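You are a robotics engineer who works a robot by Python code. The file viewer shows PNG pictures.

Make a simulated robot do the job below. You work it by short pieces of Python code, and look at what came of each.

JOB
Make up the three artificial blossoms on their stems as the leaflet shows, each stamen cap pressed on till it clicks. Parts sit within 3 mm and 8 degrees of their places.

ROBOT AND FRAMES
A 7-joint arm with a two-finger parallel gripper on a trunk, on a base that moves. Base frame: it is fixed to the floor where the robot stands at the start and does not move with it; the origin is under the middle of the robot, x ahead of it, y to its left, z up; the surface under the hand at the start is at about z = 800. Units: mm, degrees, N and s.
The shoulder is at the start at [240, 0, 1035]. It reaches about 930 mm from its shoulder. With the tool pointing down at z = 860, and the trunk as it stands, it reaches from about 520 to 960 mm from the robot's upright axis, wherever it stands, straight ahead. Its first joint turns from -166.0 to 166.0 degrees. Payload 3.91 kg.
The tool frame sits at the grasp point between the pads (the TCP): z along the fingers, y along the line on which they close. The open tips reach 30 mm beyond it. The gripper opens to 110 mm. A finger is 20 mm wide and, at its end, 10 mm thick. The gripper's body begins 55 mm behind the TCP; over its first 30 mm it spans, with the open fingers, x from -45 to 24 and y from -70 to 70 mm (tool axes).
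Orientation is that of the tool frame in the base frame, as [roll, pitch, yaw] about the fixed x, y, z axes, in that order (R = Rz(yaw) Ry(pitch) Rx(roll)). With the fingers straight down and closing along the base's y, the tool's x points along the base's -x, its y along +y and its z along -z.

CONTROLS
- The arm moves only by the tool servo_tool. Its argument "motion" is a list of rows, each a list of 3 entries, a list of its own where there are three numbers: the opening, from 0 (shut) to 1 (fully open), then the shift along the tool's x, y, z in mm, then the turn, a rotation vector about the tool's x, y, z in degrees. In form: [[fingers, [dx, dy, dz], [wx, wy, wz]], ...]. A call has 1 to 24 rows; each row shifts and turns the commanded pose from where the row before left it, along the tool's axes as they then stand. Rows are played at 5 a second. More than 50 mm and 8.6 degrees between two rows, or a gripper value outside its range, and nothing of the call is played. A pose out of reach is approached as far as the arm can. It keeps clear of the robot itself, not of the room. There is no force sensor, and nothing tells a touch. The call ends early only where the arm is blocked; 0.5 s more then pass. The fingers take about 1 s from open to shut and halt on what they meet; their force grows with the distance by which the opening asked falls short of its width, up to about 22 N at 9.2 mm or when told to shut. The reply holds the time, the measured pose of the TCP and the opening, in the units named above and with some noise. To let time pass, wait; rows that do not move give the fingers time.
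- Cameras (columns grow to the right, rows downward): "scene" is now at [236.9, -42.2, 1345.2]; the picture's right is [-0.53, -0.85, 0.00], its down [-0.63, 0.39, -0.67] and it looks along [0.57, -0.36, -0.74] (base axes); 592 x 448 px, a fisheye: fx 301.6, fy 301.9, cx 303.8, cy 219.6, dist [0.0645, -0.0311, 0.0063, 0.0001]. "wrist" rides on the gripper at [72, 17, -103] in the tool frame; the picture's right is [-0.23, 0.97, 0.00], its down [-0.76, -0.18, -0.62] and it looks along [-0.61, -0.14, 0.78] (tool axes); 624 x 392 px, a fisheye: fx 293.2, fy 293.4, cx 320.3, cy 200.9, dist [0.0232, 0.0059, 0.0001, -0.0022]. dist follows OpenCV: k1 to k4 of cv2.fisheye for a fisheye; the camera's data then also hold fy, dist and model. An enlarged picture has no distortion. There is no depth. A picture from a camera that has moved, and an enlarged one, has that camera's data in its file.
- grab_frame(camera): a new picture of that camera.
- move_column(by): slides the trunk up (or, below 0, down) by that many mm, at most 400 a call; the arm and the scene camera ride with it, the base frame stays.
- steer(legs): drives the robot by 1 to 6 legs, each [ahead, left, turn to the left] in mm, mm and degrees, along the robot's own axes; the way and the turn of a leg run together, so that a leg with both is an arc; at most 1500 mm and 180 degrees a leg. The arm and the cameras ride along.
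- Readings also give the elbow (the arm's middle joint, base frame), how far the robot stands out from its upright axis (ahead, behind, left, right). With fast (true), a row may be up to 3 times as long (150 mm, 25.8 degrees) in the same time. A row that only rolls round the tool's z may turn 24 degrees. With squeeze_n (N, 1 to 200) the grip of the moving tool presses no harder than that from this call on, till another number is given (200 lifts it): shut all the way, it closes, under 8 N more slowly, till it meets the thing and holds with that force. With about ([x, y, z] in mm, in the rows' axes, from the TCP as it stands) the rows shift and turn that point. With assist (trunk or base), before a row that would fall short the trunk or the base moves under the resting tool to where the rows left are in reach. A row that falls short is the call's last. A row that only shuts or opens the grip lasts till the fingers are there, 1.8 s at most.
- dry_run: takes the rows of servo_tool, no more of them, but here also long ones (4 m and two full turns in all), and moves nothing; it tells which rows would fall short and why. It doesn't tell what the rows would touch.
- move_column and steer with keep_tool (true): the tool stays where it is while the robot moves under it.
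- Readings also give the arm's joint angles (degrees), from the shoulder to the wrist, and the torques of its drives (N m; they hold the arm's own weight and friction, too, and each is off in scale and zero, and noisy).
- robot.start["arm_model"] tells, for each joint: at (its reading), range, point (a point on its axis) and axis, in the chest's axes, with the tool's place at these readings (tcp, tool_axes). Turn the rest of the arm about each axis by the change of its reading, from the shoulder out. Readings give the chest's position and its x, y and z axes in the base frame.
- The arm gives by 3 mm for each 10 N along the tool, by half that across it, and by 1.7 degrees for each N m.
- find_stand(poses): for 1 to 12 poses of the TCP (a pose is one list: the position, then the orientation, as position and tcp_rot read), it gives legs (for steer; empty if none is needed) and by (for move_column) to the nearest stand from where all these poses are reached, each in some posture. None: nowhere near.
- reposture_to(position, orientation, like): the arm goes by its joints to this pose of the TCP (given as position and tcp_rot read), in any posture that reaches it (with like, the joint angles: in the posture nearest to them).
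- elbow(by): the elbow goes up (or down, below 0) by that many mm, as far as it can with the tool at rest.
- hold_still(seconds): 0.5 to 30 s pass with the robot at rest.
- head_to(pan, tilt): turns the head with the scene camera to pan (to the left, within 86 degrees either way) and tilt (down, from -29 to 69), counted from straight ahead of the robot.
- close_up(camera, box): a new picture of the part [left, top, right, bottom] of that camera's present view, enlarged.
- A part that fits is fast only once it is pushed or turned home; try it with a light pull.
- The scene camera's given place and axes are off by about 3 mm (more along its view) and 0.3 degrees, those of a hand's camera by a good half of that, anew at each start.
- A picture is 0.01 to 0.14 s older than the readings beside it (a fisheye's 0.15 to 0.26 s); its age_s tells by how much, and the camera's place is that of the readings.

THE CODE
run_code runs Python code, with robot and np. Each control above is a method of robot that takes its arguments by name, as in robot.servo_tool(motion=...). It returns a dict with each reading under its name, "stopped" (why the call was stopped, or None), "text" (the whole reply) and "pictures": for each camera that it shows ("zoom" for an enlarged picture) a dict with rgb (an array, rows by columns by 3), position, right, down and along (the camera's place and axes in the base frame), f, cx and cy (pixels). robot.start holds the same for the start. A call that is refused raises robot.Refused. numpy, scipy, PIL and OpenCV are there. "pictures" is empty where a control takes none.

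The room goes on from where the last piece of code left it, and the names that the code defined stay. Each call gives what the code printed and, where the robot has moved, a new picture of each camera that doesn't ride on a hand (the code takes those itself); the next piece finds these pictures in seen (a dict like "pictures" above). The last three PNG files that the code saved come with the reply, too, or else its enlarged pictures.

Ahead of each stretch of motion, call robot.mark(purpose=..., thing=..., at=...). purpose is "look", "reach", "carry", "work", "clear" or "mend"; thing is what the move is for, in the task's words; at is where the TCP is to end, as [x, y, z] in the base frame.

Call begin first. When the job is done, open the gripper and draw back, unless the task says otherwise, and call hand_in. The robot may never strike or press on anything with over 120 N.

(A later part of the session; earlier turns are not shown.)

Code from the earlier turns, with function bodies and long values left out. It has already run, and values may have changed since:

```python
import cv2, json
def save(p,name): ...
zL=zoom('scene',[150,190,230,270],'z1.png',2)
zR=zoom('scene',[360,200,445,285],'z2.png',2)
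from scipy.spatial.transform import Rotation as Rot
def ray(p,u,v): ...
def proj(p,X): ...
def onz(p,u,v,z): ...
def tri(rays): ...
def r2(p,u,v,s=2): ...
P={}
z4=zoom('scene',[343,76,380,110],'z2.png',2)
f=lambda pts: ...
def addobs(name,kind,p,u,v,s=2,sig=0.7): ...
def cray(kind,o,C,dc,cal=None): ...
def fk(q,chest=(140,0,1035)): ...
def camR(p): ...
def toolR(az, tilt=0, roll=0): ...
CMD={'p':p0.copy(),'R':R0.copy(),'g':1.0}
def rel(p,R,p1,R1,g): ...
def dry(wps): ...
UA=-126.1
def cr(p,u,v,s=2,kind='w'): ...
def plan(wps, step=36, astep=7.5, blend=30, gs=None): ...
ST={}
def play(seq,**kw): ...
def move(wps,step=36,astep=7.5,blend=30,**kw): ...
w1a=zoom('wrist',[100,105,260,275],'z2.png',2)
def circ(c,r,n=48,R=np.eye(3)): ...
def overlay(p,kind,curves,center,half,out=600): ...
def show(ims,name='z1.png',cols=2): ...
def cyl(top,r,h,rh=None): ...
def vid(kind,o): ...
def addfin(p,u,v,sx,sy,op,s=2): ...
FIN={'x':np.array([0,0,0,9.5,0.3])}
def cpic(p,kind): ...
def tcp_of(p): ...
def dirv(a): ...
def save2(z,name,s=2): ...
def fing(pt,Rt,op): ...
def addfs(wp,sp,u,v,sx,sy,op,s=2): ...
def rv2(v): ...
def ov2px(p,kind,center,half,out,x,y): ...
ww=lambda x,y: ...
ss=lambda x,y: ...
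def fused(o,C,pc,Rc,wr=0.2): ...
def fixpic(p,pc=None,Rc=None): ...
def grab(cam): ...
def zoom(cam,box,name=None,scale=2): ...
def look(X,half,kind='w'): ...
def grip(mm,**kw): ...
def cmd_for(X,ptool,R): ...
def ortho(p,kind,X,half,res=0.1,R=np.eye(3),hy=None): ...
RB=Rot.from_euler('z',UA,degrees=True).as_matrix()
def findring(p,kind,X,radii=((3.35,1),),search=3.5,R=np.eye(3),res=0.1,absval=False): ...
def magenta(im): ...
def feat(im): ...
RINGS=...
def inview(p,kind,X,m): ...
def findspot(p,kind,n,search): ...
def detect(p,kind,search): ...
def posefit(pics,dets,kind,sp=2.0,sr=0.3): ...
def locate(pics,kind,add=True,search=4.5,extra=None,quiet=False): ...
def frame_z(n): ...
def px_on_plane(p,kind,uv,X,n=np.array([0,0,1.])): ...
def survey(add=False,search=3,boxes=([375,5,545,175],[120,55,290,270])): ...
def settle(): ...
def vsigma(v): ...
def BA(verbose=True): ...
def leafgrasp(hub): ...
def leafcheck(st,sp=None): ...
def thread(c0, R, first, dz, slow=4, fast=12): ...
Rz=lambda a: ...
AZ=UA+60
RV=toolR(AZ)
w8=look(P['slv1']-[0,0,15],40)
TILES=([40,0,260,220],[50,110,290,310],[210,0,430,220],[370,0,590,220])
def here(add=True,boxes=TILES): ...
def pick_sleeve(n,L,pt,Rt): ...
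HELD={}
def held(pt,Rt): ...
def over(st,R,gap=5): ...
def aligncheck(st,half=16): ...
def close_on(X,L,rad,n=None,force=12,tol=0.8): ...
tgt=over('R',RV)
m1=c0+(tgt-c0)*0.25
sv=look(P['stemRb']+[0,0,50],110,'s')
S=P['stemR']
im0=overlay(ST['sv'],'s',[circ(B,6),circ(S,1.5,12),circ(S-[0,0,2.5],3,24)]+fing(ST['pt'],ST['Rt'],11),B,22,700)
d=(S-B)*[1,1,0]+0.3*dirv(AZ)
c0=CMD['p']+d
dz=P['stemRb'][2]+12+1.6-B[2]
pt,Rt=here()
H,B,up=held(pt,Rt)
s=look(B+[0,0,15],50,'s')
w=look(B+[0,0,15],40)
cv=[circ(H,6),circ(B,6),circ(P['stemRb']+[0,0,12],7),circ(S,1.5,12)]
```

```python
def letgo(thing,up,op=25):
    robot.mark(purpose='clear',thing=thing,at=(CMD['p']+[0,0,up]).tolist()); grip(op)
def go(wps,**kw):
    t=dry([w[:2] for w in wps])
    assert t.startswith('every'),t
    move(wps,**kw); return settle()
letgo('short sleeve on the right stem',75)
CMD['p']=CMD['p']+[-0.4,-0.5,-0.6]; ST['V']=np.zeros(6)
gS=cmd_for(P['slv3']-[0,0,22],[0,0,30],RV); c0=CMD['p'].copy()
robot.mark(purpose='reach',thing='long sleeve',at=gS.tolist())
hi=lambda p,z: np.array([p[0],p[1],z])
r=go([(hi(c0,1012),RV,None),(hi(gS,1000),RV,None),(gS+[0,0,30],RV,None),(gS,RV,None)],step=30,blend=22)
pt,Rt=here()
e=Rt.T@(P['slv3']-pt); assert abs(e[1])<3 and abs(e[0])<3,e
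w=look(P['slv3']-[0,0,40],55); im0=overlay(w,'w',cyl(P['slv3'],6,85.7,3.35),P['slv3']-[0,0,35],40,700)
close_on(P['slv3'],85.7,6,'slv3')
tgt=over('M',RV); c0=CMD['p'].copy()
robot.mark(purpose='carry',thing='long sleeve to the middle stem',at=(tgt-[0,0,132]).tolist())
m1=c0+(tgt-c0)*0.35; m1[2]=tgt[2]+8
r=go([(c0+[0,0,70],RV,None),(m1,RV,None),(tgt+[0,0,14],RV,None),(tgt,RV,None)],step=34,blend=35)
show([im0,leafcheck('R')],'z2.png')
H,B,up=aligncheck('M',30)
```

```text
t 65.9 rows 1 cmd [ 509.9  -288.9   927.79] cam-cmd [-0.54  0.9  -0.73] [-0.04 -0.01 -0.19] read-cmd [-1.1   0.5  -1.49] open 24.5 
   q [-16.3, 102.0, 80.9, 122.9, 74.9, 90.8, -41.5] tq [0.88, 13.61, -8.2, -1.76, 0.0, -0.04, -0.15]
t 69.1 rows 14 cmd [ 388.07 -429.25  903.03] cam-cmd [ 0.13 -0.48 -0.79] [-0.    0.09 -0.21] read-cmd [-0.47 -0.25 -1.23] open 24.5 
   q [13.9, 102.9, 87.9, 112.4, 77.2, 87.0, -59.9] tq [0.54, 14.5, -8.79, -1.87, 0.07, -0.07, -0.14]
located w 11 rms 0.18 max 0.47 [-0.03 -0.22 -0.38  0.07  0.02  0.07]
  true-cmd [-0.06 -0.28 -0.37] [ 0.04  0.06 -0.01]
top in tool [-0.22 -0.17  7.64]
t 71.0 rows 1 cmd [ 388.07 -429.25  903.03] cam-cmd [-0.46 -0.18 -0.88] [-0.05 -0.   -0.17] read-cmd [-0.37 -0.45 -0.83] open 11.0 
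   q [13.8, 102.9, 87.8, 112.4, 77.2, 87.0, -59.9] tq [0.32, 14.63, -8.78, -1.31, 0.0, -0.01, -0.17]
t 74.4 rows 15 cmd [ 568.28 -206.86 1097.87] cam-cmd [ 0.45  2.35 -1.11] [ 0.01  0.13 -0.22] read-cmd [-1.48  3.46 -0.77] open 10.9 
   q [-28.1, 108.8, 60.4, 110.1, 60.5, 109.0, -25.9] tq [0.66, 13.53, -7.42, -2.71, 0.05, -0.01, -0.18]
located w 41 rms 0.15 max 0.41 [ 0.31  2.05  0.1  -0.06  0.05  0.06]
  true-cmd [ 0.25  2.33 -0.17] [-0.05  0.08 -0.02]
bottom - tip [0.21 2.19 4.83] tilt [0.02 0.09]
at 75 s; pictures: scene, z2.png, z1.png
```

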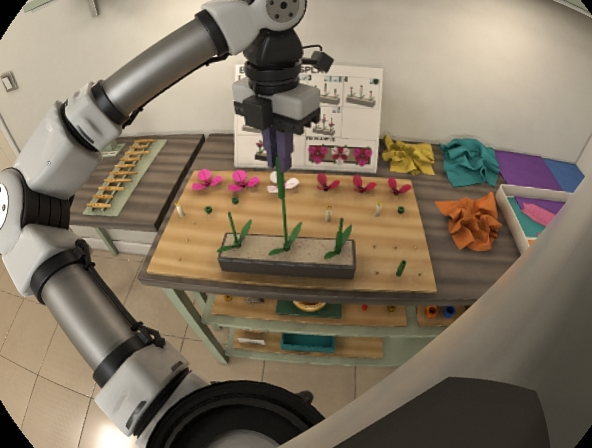

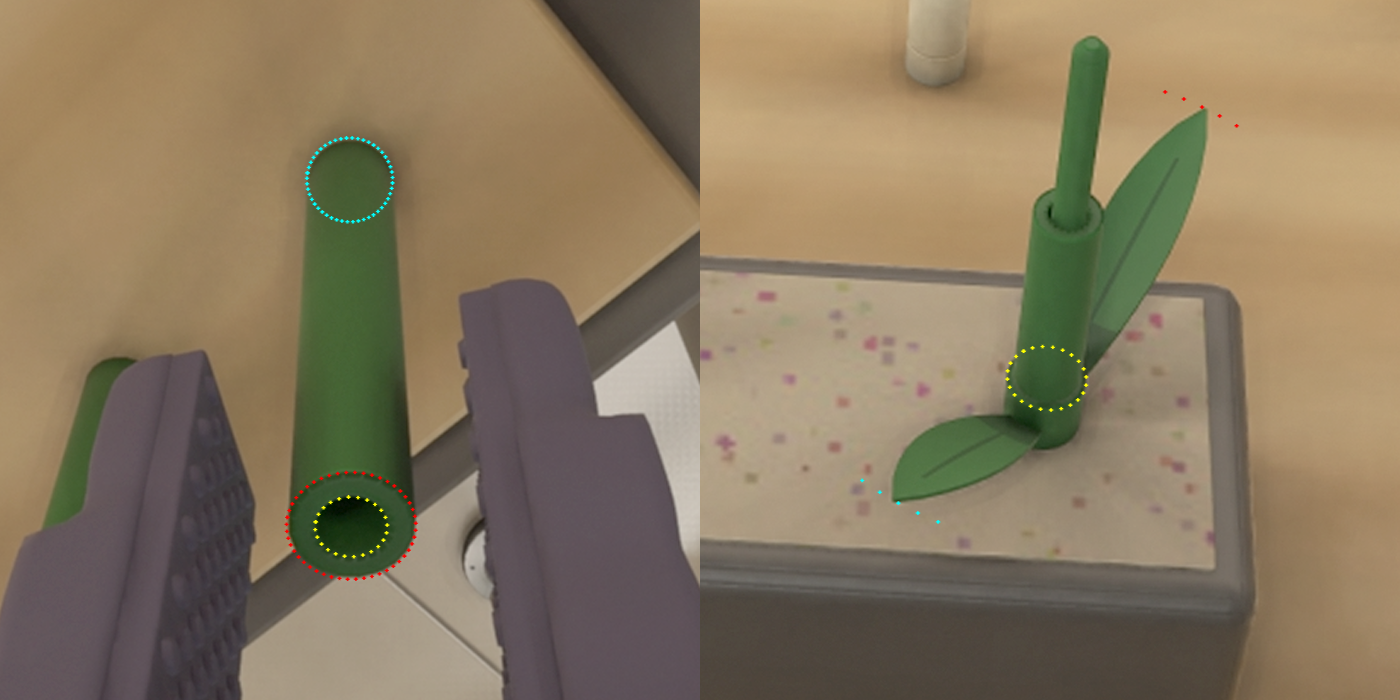

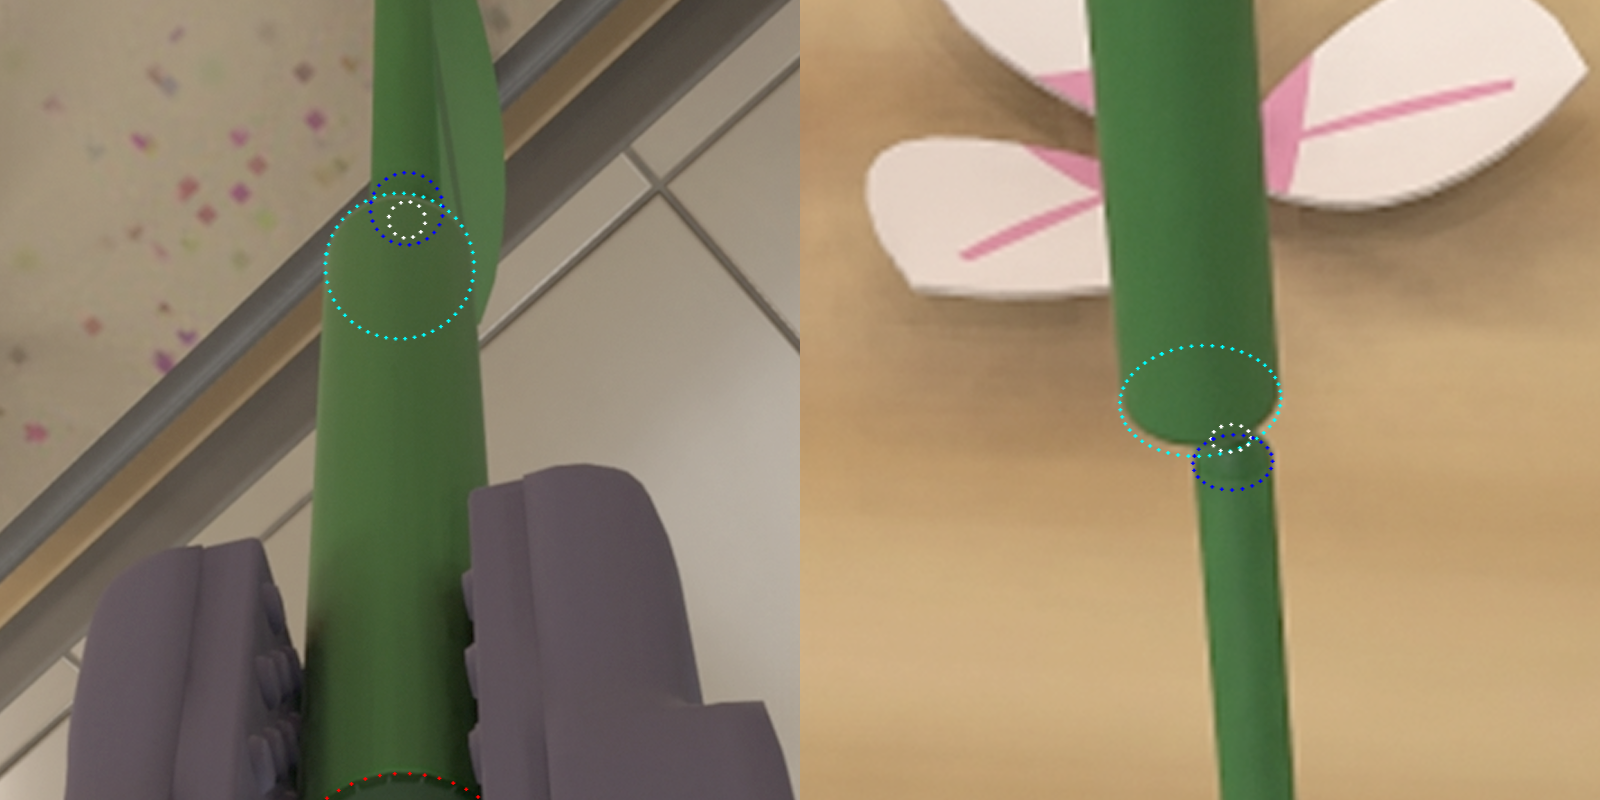

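```python
HELD['L']=84.9
r=play([(CMD['p']-[0,0,1.2],RV,0.0),(CMD['p']-[0,0,2.4],RV,0.0),(CMD['p']-[0,0,3],RV,0.0)]); r=settle()
H,B,up=aligncheck('M',30)
```

```text
t 75.6 rows 3 cmd [ 568.28 -206.86 1094.87] cam-cmd [-0.71  0.29  0.19] [ 0.04 -0.05 -0.14] read-cmd [-1.58  0.36 -0.87] open 10.9 
   q [-28.0, 108.8, 60.6, 110.4, 60.6, 108.8, -26.2] tq [0.41, 12.89, -7.42, -3.04, 0.07, -0.06, -0.14]
located w 42 rms 0.15 max 0.39 [-0.36  1.22  0.48 -0.05  0.08  0.02]
  true-cmd [-0.6   1.14  0.48] [-0.04  0.06 -0.02]
bottom - tip [-0.62  1.01  3.28] tilt [0.01 0.09]
at 76 s; pictures: scene, z1.png
```

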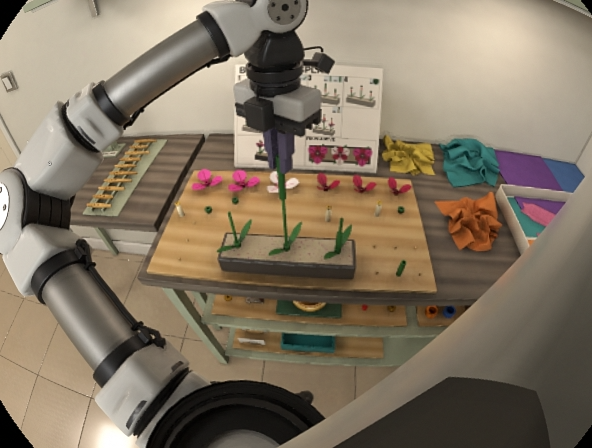

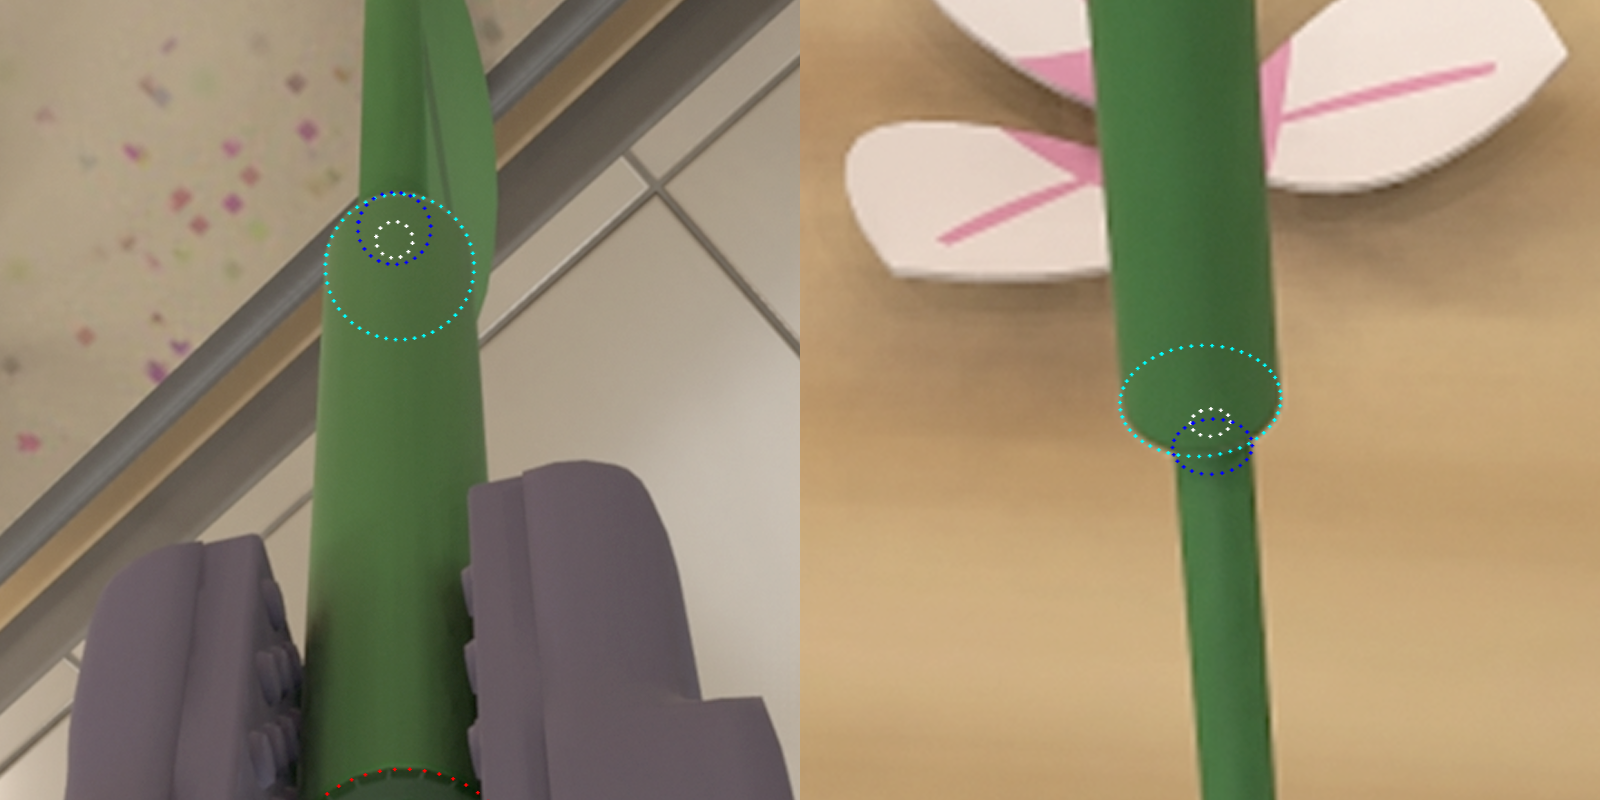

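```python
def lower(st,seat,B,corr=0.7,extra=(0,0,0),R=None,stop=1.0,slow=3.5,fast=12):
    S=P['stem'+st]; R=CMD['R'] if R is None else R
    c0=CMD['p']+(S-B)*[corr,corr,0]+extra; dz=P['stem'+st+'b'][2]+seat+stop-B[2]
    t=dry([(c0+[0,0,dz],R)]); assert t.startswith('every'),t
    r=play(thread(c0,R,B[2]-S[2],dz,slow,fast)); r=settle()
    pt,Rt=here(); H,B,up=held(pt,Rt); print('bottom - seat',B-P['stem'+st+'b']-[0,0,seat])
    c=(H+B)/2; half=max(22,HELD['L']*0.6)
    s=look(c,half*1.4,'s'); w=look(c,half*1.2); Rf=frame_z(up)
    cv=[circ(H,HELD['r'],R=Rf),circ(B,HELD['r'],R=Rf),circ(P['stem'+st+'b']+[0,0,seat],7),circ(S,1.5,12)]
    show([overlay(w,'w',cv,c,half,800),overlay(s,'s',cv,c,half,800)]); ST.update(wv=w,sv=s,c=c,half=half)
    return H,B,up
H,B,up=lower('M',12,B,0.65)
```

```text
t 80.1 rows 18 cmd [ 568.68 -207.52  965.09] cam-cmd [-0.61  2.02  0.47] [ 0.02  0.08 -0.17] read-cmd [ 0.62  0.52 -0.59] open 10.7 
   q [-31.3, 103.3, 75.3, 121.8, 70.8, 95.0, -26.9] tq [0.13, 12.42, -7.72, -2.77, 0.66, -0.41, -0.16]
located w 37 rms 0.08 max 0.27 [ 0.41  0.02  0.21 -0.02  0.08 -0.02]
  true-cmd [0.22 0.36 0.28] [-0.01  0.11 -0.07]
bottom - seat [ 0.54 -0.39  0.79]
at 81 s; pictures: scene, z1.png
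```

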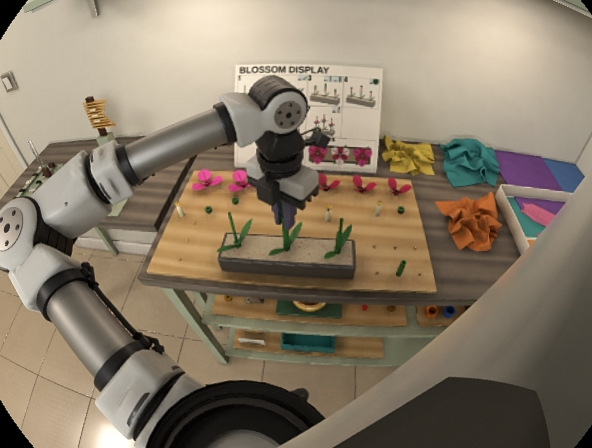

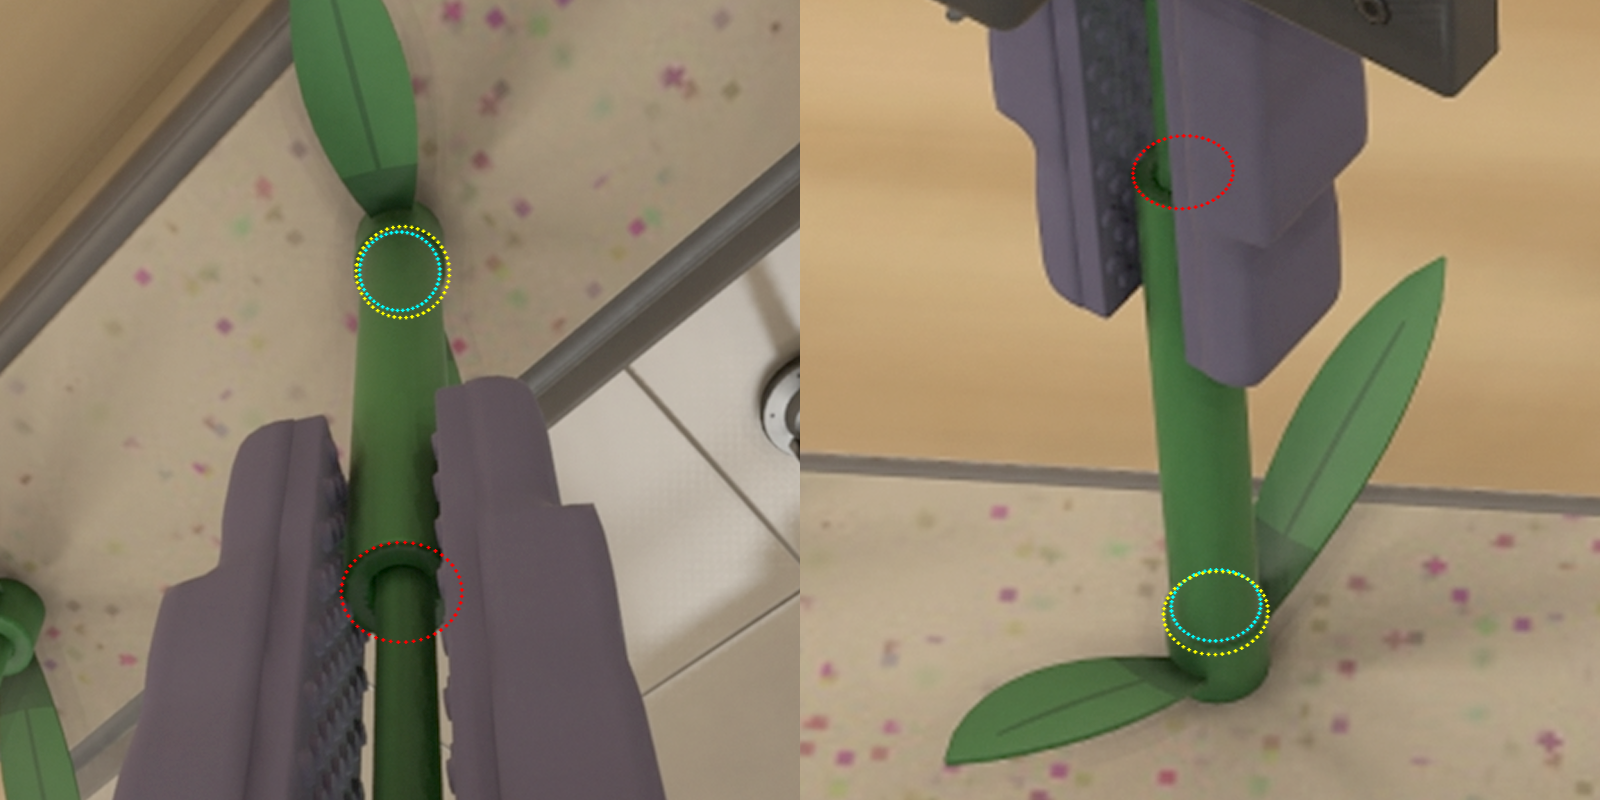

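```python
def go(wps,tail=True,**kw):
    t=dry([w[:2] for w in wps]); assert t.startswith('every'),t
    if tail:
        p,R,g=wps[-1]; seq=plan(wps[:-1]+[(np.array(p)+[0,0,5],R,g)],**kw); gl=seq[-1][2]
        seq+=[(np.array(p)+[0,0,z],R,gl) for z in(2,0.6,0)]
    else: seq=plan(wps,**kw)
    play(seq); return settle()
letgo('long sleeve on the middle stem',78)
gS=cmd_for(P['slv2']-[0,0,20],[0,0,30],RV); c0=CMD['p'].copy()
robot.mark(purpose='reach',thing='short sleeve',at=gS.tolist())
r=go([(hi(c0,1054),RV,None),(hi(c0*0.35+gS*0.65,1025),RV,None),(gS+[0,0,85],RV,None),(gS,RV,None)],step=34,blend=25)
ST['V']=np.zeros(6); pt,Rt=here()
e=Rt.T@(P['slv2']-pt); assert abs(e[1])<3 and abs(e[0])<3,e
w=look(P['slv2']-[0,0,20],45); im0=overlay(w,'w',cyl(P['slv2'],6,45,3.35),P['slv2']-[0,0,15],30,700)
close_on(P['slv2'],45,6,'slv2')
tgt=over('L',RV,3.5); c0=CMD['p'].copy()
robot.mark(purpose='carry',thing='short sleeve to the left stem',at=(tgt-[0,0,90]).tolist())
r=go([(c0+[0,0,90],RV,None),(hi(c0*0.72+tgt*0.28,1050),RV,None),(hi(c0*0.4+tgt*0.6,1072),RV,None),(hi(c0*0.08+tgt*0.92,1066),RV,None),(tgt+[0,0,25],RV,None),(tgt,RV,None)],step=36,blend=35)
show([im0,leafcheck('M')],'z2.png')
H,B,up=aligncheck('L',22)
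```

```text
t 81.2 rows 1 cmd [ 568.68 -207.52  965.09] cam-cmd [ 0.01 -0.94  0.7 ] [ 0.04  0.1  -0.22] read-cmd [ 1.02 -1.78 -1.39] open 24.7 
   q [-31.2, 103.3, 75.4, 121.7, 70.9, 95.0, -26.8] tq [0.66, 12.99, -7.84, -2.24, 0.01, 0.04, -0.17]
t 85.0 rows 18 cmd [ 416.29 -390.44  864.99] cam-cmd [-1.17  0.12  0.23] [-0.    0.07 -0.27] read-cmd [-0.09 -0.46 -0.19] open 24.7 
   q [6.2, 103.6, 92.7, 118.5, 79.2, 81.1, -57.2] tq [0.41, 13.78, -8.23, -1.48, 0.14, -0.07, -0.12]
located w 7 rms 0.12 max 0.26 [ 0.7   0.89  0.79 -0.07 -0.04  0.04]
  true-cmd [0.57 0.75 0.78] [-0.07 -0.02 -0.05]
top in tool [ 0.44  0.82 10.78]
t 87.1 rows 2 cmd [ 415.65 -390.72  864.99] cam-cmd [0.05 0.94 0.66] [-0.13  0.05 -0.15] read-cmd [ 0.35 -0.18  0.21] open 10.8 
   q [6.4, 103.6, 92.7, 118.3, 79.2, 81.1, -57.3] tq [0.57, 14.06, -8.38, -1.14, -0.01, -0.01, -0.17]
t 91.2 rows 19 cmd [ 628.01 -123.89 1018.47] cam-cmd [ 0.12  0.24 -0.29] [-0.02  0.02 -0.29] read-cmd [ 0.29  1.69 -0.37] open 10.8 
   q [-42.8, 104.8, 69.7, 114.5, 67.6, 101.5, -10.4] tq [0.34, 12.97, -8.18, -2.19, 0.08, -0.12, -0.12]
located w 28 rms 0.11 max 0.44 [ 0.3   1.03  0.06 -0.01  0.07 -0.01]
  true-cmd [0.24 1.   0.04] [-0.03  0.07 -0.1 ]
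bottom - tip [0.15 1.03 3.54] tilt [ 0.09 -0.04]
at 92 s; pictures: scene, z2.png, z1.png
```

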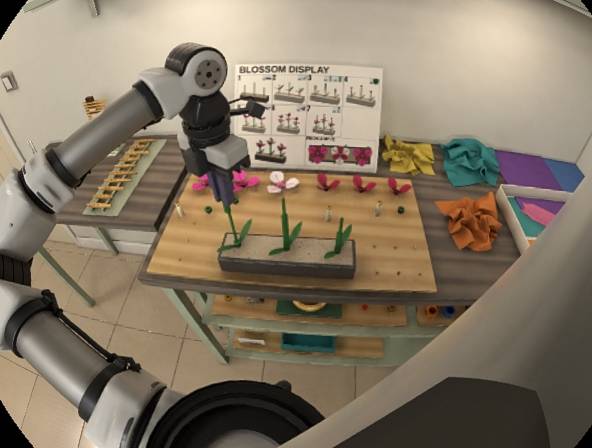

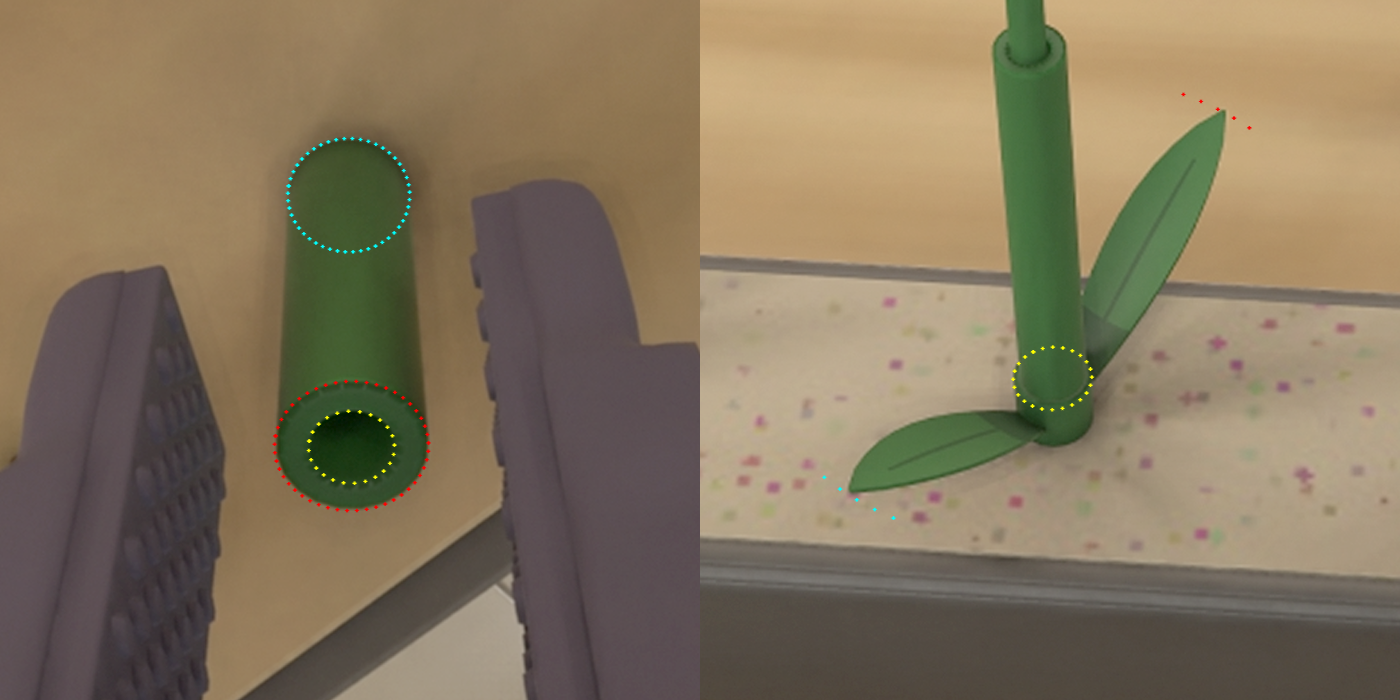

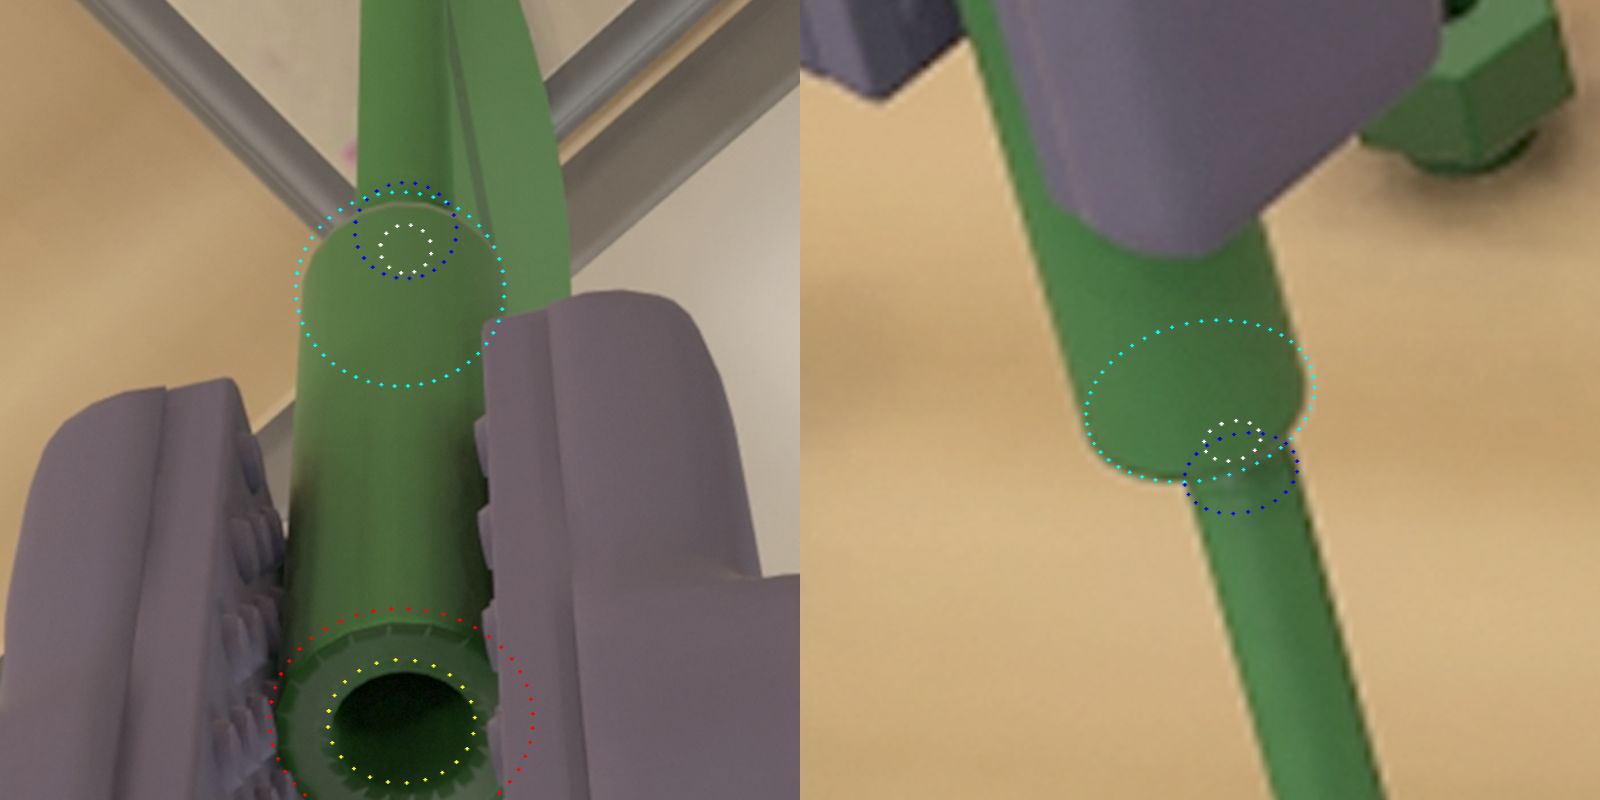

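```python
HELD['top']=HELD['top']+[-0.62,0,0]
H,B,up=held(ST['pt'],ST['Rt'])
H,B,up=lower('L',12,B,0.8)
# calyx faces, seen from straight above
ims=[cv2.resize(ortho(p,k,P[n],16,0.05,RB)[0],(500,500)) for p,k,n in[(w1a,'w','cal1'),(w1a,'w','cal2'),(zR,'s','cal3')]]
# leaflet panel 4 rectified
im=cv2.resize(z4['rgb'],None,fx=2,fy=2,interpolation=cv2.INTER_CUBIC)
Hh=cv2.getPerspectiveTransform(np.float32([[326,325],[891,341],[836,864],[288,846]]),np.float32([[0,0],[1500,0],[1500,1500],[0,1500]]))
pn=cv2.warpPerspective(im,Hh,(1500,1500),flags=cv2.INTER_CUBIC)
g=lambda a: np.clip(255*(a/255.)**0.55,0,255).astype(np.uint8)
ims+=[g(cv2.resize(pn[0:340,1080:1500],(500,500))),g(pn[350:850,200:700]),g(cv2.resize(pn[900:1500,700:1500],(500,500)))]
show([g(i) for i in ims[:3]]+ims[3:],'z2.png',3)
```

```text
t 94.9 rows 14 cmd [ 628.08 -125.17  928.78] cam-cmd [ 0.56 -0.92  1.51] [ 0.08 -0.1  -0.21] read-cmd [0.52 0.27 0.42] open 10.9 
   q [-43.4, 99.0, 79.2, 120.3, 76.7, 94.7, -12.0] tq [1.69, 12.78, -7.87, -0.51, -0.37, -0.55, -0.16]
located w 21 rms 0.07 max 0.16 [-0.13  0.25  0.99  0.07  0.03 -0.02]
  true-cmd [0.01 0.18 1.36] [ 0.09 -0.   -0.09]
bottom - seat [-0.18 -0.39  2.32]
at 95 s; pictures: scene, z1.png, z2.png
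```

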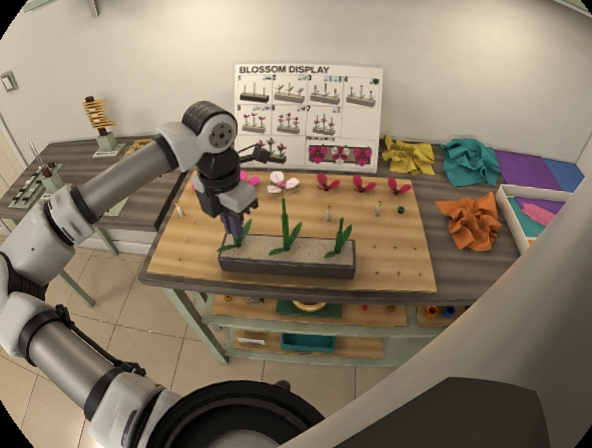

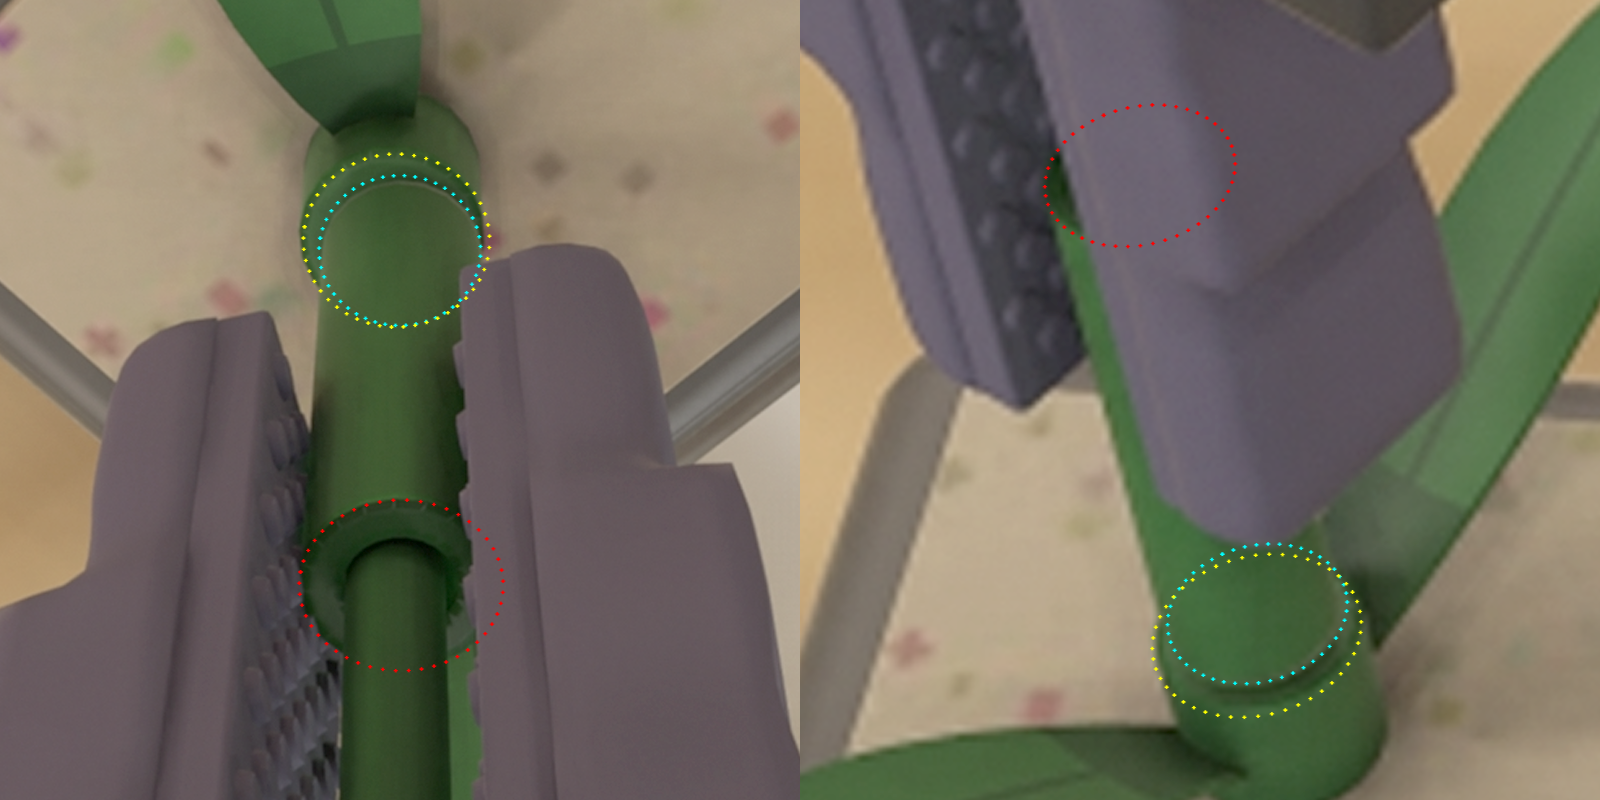

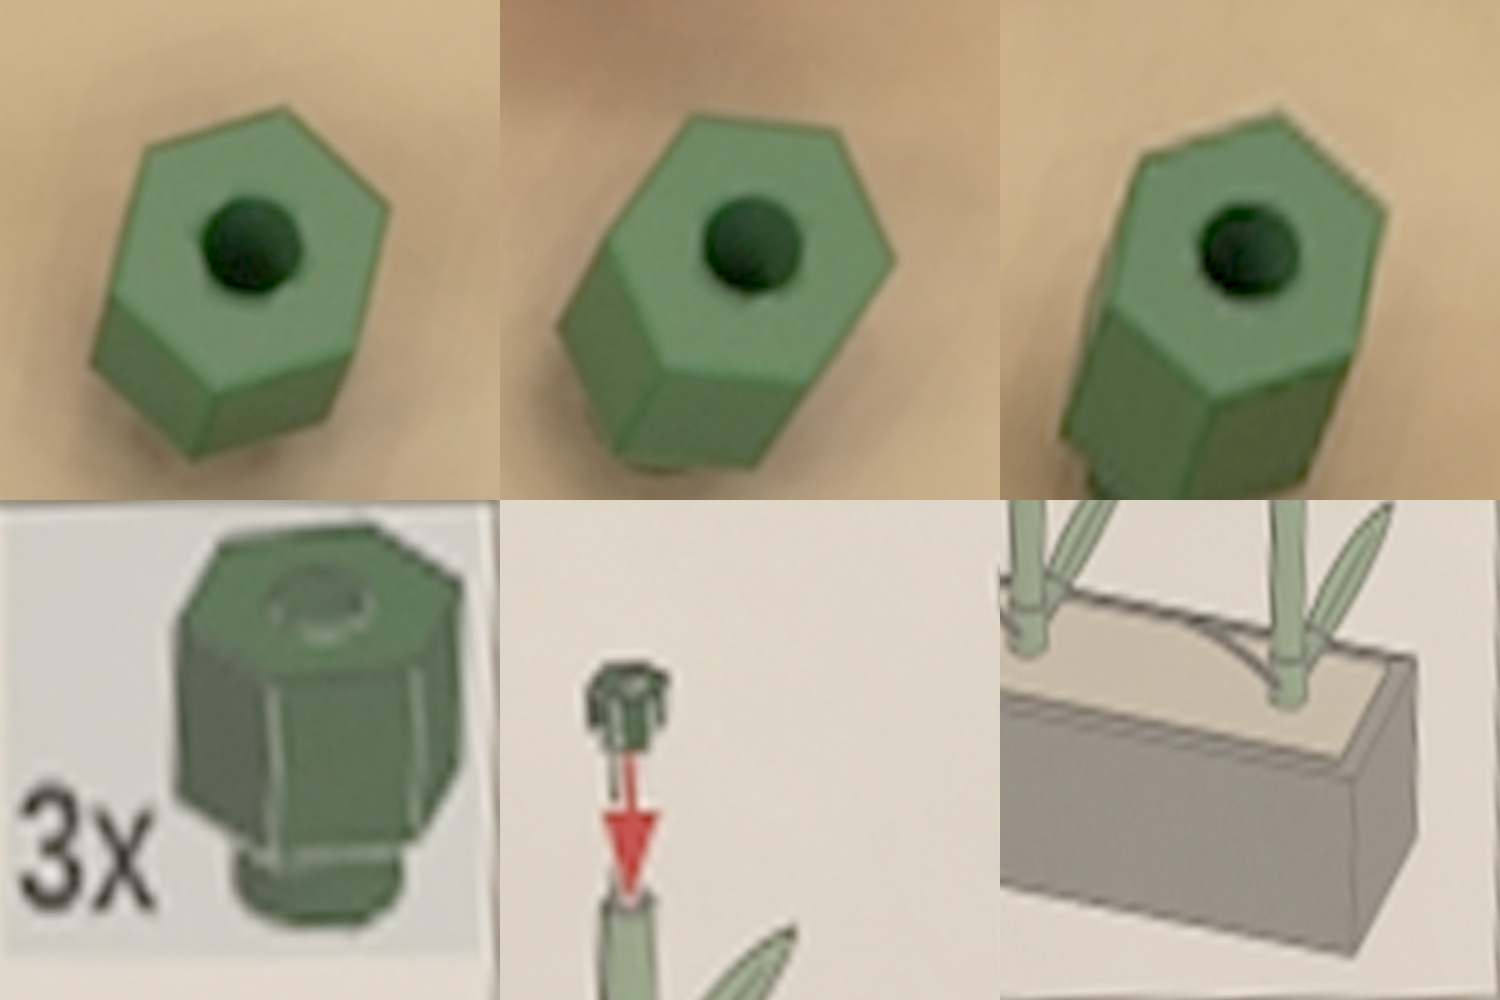

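```python
play([(CMD['p']+[0.1,0.4,-1.6],RV,0.0)])
letgo('short sleeve on the left stem',72,28)
Rc=toolR(UA+76.5); RK=toolR(UA+90)
gS=cmd_for(P['cal1']-[0,0,8.5],[0,0,30],Rc); c0=CMD['p'].copy()
robot.mark(purpose='reach',thing='calyx',at=gS.tolist())
r=go([(hi(c0,1016),RV,None),(hi(c0*0.25+gS*0.75,975),toolR(UA+72),None),(gS+[0,0,55],Rc,None),(gS,Rc,None)],step=32,blend=25)
ST['V']=np.zeros(6); pt,Rt=here()
e=Rt.T@(P['cal1']-pt); assert abs(e[1])<3 and abs(e[0])<3,e
def hexa(c,a0,R=9.2): return np.array([np.array(c)+R*dirv(UA+a0+60*k) for k in range(6)])
w=look(P['cal1'],30); im0=overlay(w,'w',[hexa(P['cal1'],16.5),hexa(P['cal1']-[0,0,9.5],16.5),circ(P['cal1']-[0,0,14],5.5)],P['cal1']-[0,0,5],20,700)
s=look(P['cal1'],30,'s'); im1=overlay(zL,'s',[hexa(P['cal1'],16.5),hexa(P['cal1']-[0,0,9.5],16.5),circ(P['cal1']-[0,0,14],5.5)],P['cal1']-[0,0,5],20,700)
PET1=[grab('wrist'),look(P['out2']+[0,0,5],65),look(P['out1']+[0,0,5],65)]
close_on(P['cal1'],14,5.5,'cal1')
tgt=over('L',RK,3.5); c0=CMD['p'].copy()
robot.mark(purpose='carry',thing='calyx to the left stem',at=(tgt-[0,0,45]).tolist())
r=go([(c0+[0,0,60],Rc,None),(hi(c0*0.45+tgt*0.55,tgt[2]+12),toolR(UA+86),None),(tgt+[0,0,18],RK,None),(tgt,RK,None)],step=32,blend=30)
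show([im0,im1],'z2.png'); save(PET1[0],'z3.png')
H,B,up=aligncheck('L',18)
```

```text
t 95.8 rows 1 cmd [ 628.18 -124.77  927.18] cam-cmd [-0.52 -0.32  1.08] [ 0.02  0.12 -0.23] read-cmd [ 0.42 -0.33  1.82] open 10.9 
   q [-43.4, 98.9, 79.4, 120.2, 76.8, 94.6, -11.9] tq [1.13, 12.88, -7.97, -1.67, 0.3, -0.57, -0.11]
t 96.6 rows 1 cmd [ 628.18 -124.77  927.18] cam-cmd [-0.32 -0.35  0.97] [ 0.    0.13 -0.24] read-cmd [ 0.62 -0.43  1.72] open 27.7 
   q [-43.4, 98.9, 79.4, 120.2, 76.8, 94.6, -11.9] tq [0.3, 13.68, -8.46, -1.35, 0.0, -0.02, -0.13]
t 100.2 rows 16 cmd [ 806.2  -110.94  845.31] cam-cmd [ 0.28 -1.91  0.07] [-0.05  0.04 -0.31] read-cmd [ 0.6  -1.46  0.99] open 27.7 
   q [-31.5, 92.8, 91.0, 85.3, 87.0, 89.2, -3.8] tq [0.4, 18.42, -8.69, -0.2, 0.05, -0.11, -0.14]
located w 3 rms 0.06 max 0.07 [-0.03 -0.23  1.15 -0.01 -0.01 -0.06]
  true-cmd [ 0.2  -0.61  1.13] [-0.03  0.   -0.16]
top in tool [-0.6  -0.25 22.63]
t 102.5 rows 1 cmd [ 806.2  -110.94  845.31] cam-cmd [ 0.37 -1.93 -0.04] [-0.06  0.04 -0.3 ] read-cmd [ 0.6  -1.46  0.89] open 0.3 
   q [-31.5, 92.8, 91.0, 85.3, 87.0, 89.2, -3.8] tq [0.33, 18.89, -9.13, -0.1, 0.01, -0.05, -0.17]
t 105.5 rows 14 cmd [ 628.73 -124.48  999.32] cam-cmd [ 0.44 -1.42 -1.2 ] [ 0.17 -0.2  -0.02] read-cmd [ 0.37 -1.22  0.78] open 0.3 
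   q [-43.5, 105.9, 73.2, 115.9, 68.4, 97.5, -40.1] tq [-0.05, 12.98, -8.04, -2.28, 0.05, -0.01, -0.22]
located w 29 rms 0.09 max 0.2 [ 0.21  0.38  0.29  0.01 -0.18  0.03]
  true-cmd [ 0.67  0.12 -0.09] [ 0.07 -0.26  0.02]
bottom - tip [0.83 0.17 3.41] tilt [-0.26 -0.09]
at 106 s; pictures: scene, z2.png, z3.png, z1.png
```

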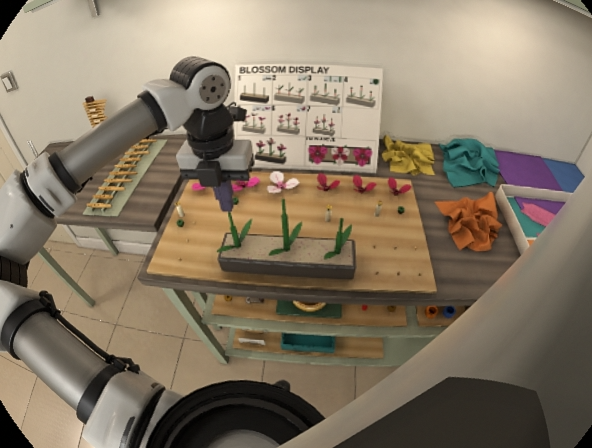

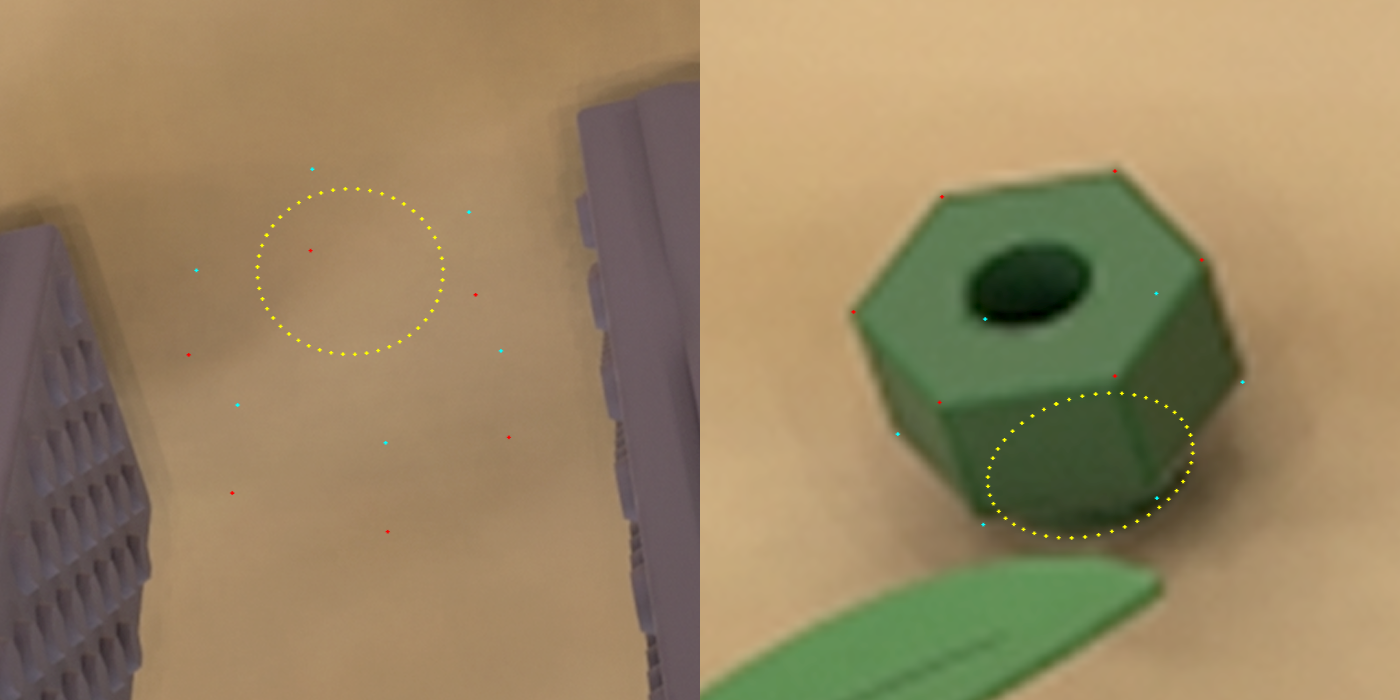

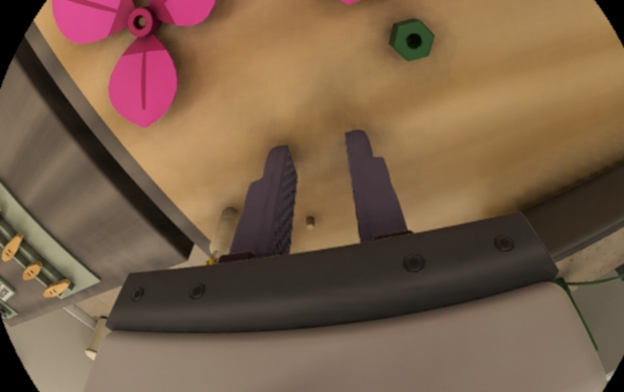

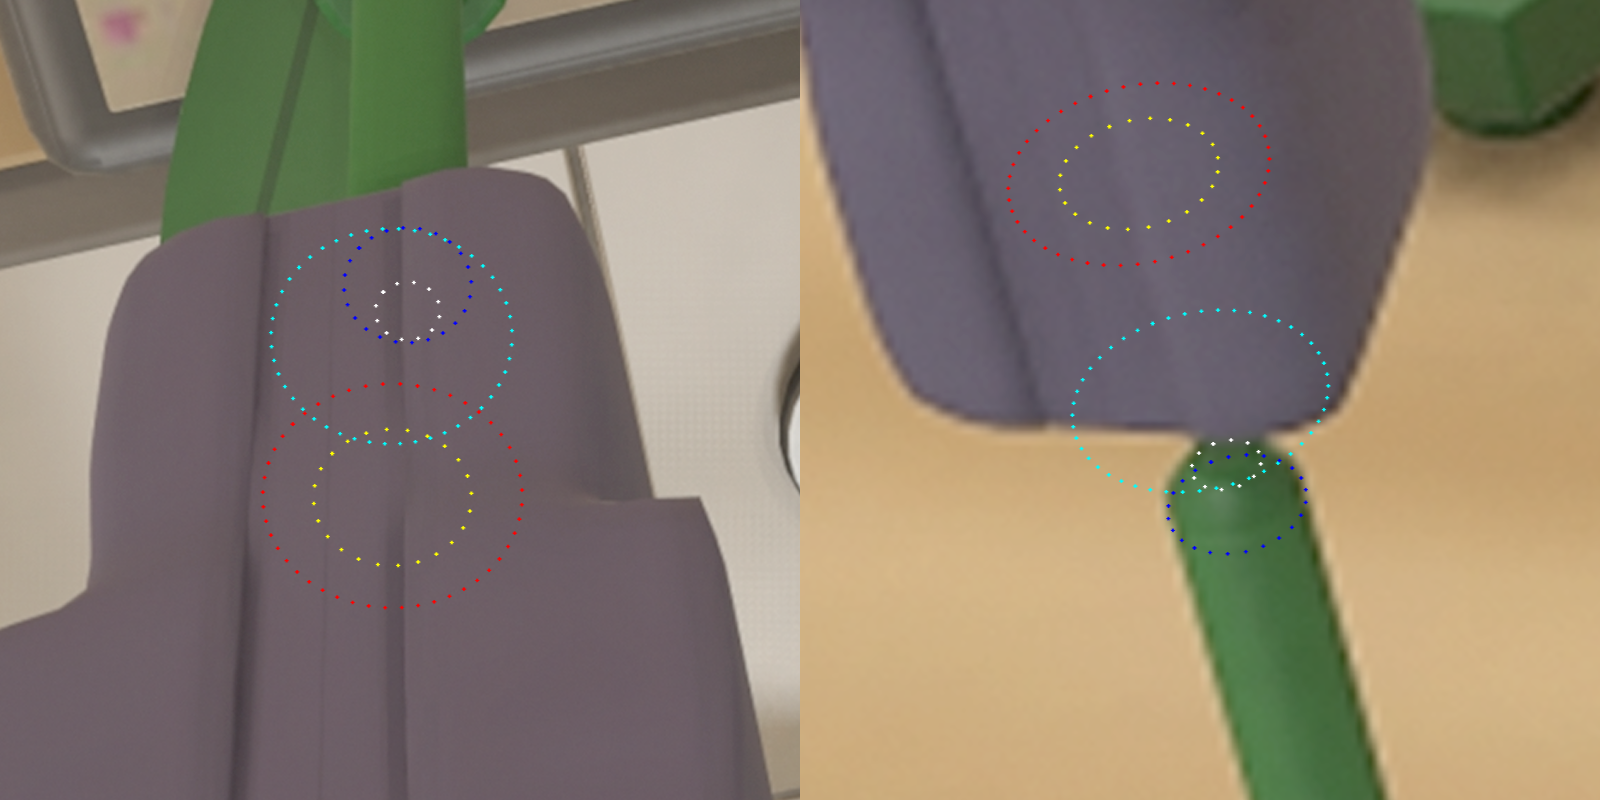

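```python
sc=zoom('scene',[155,190,215,250],'z1.png')
wf=grab('wrist'); save(wf,'z2.png')
X=onz(cpic(grab('scene'),'s'),180,223,817); print(X,RB.T@(X-P['cal1']))
wc=look(X,35); save2(wc,'z3.png')
```

```text
[805.29 -31.59 817.  ] [-63.7  -47.16  -6.82]
at 106 s; pictures: z1.png, z2.png, z3.png
```

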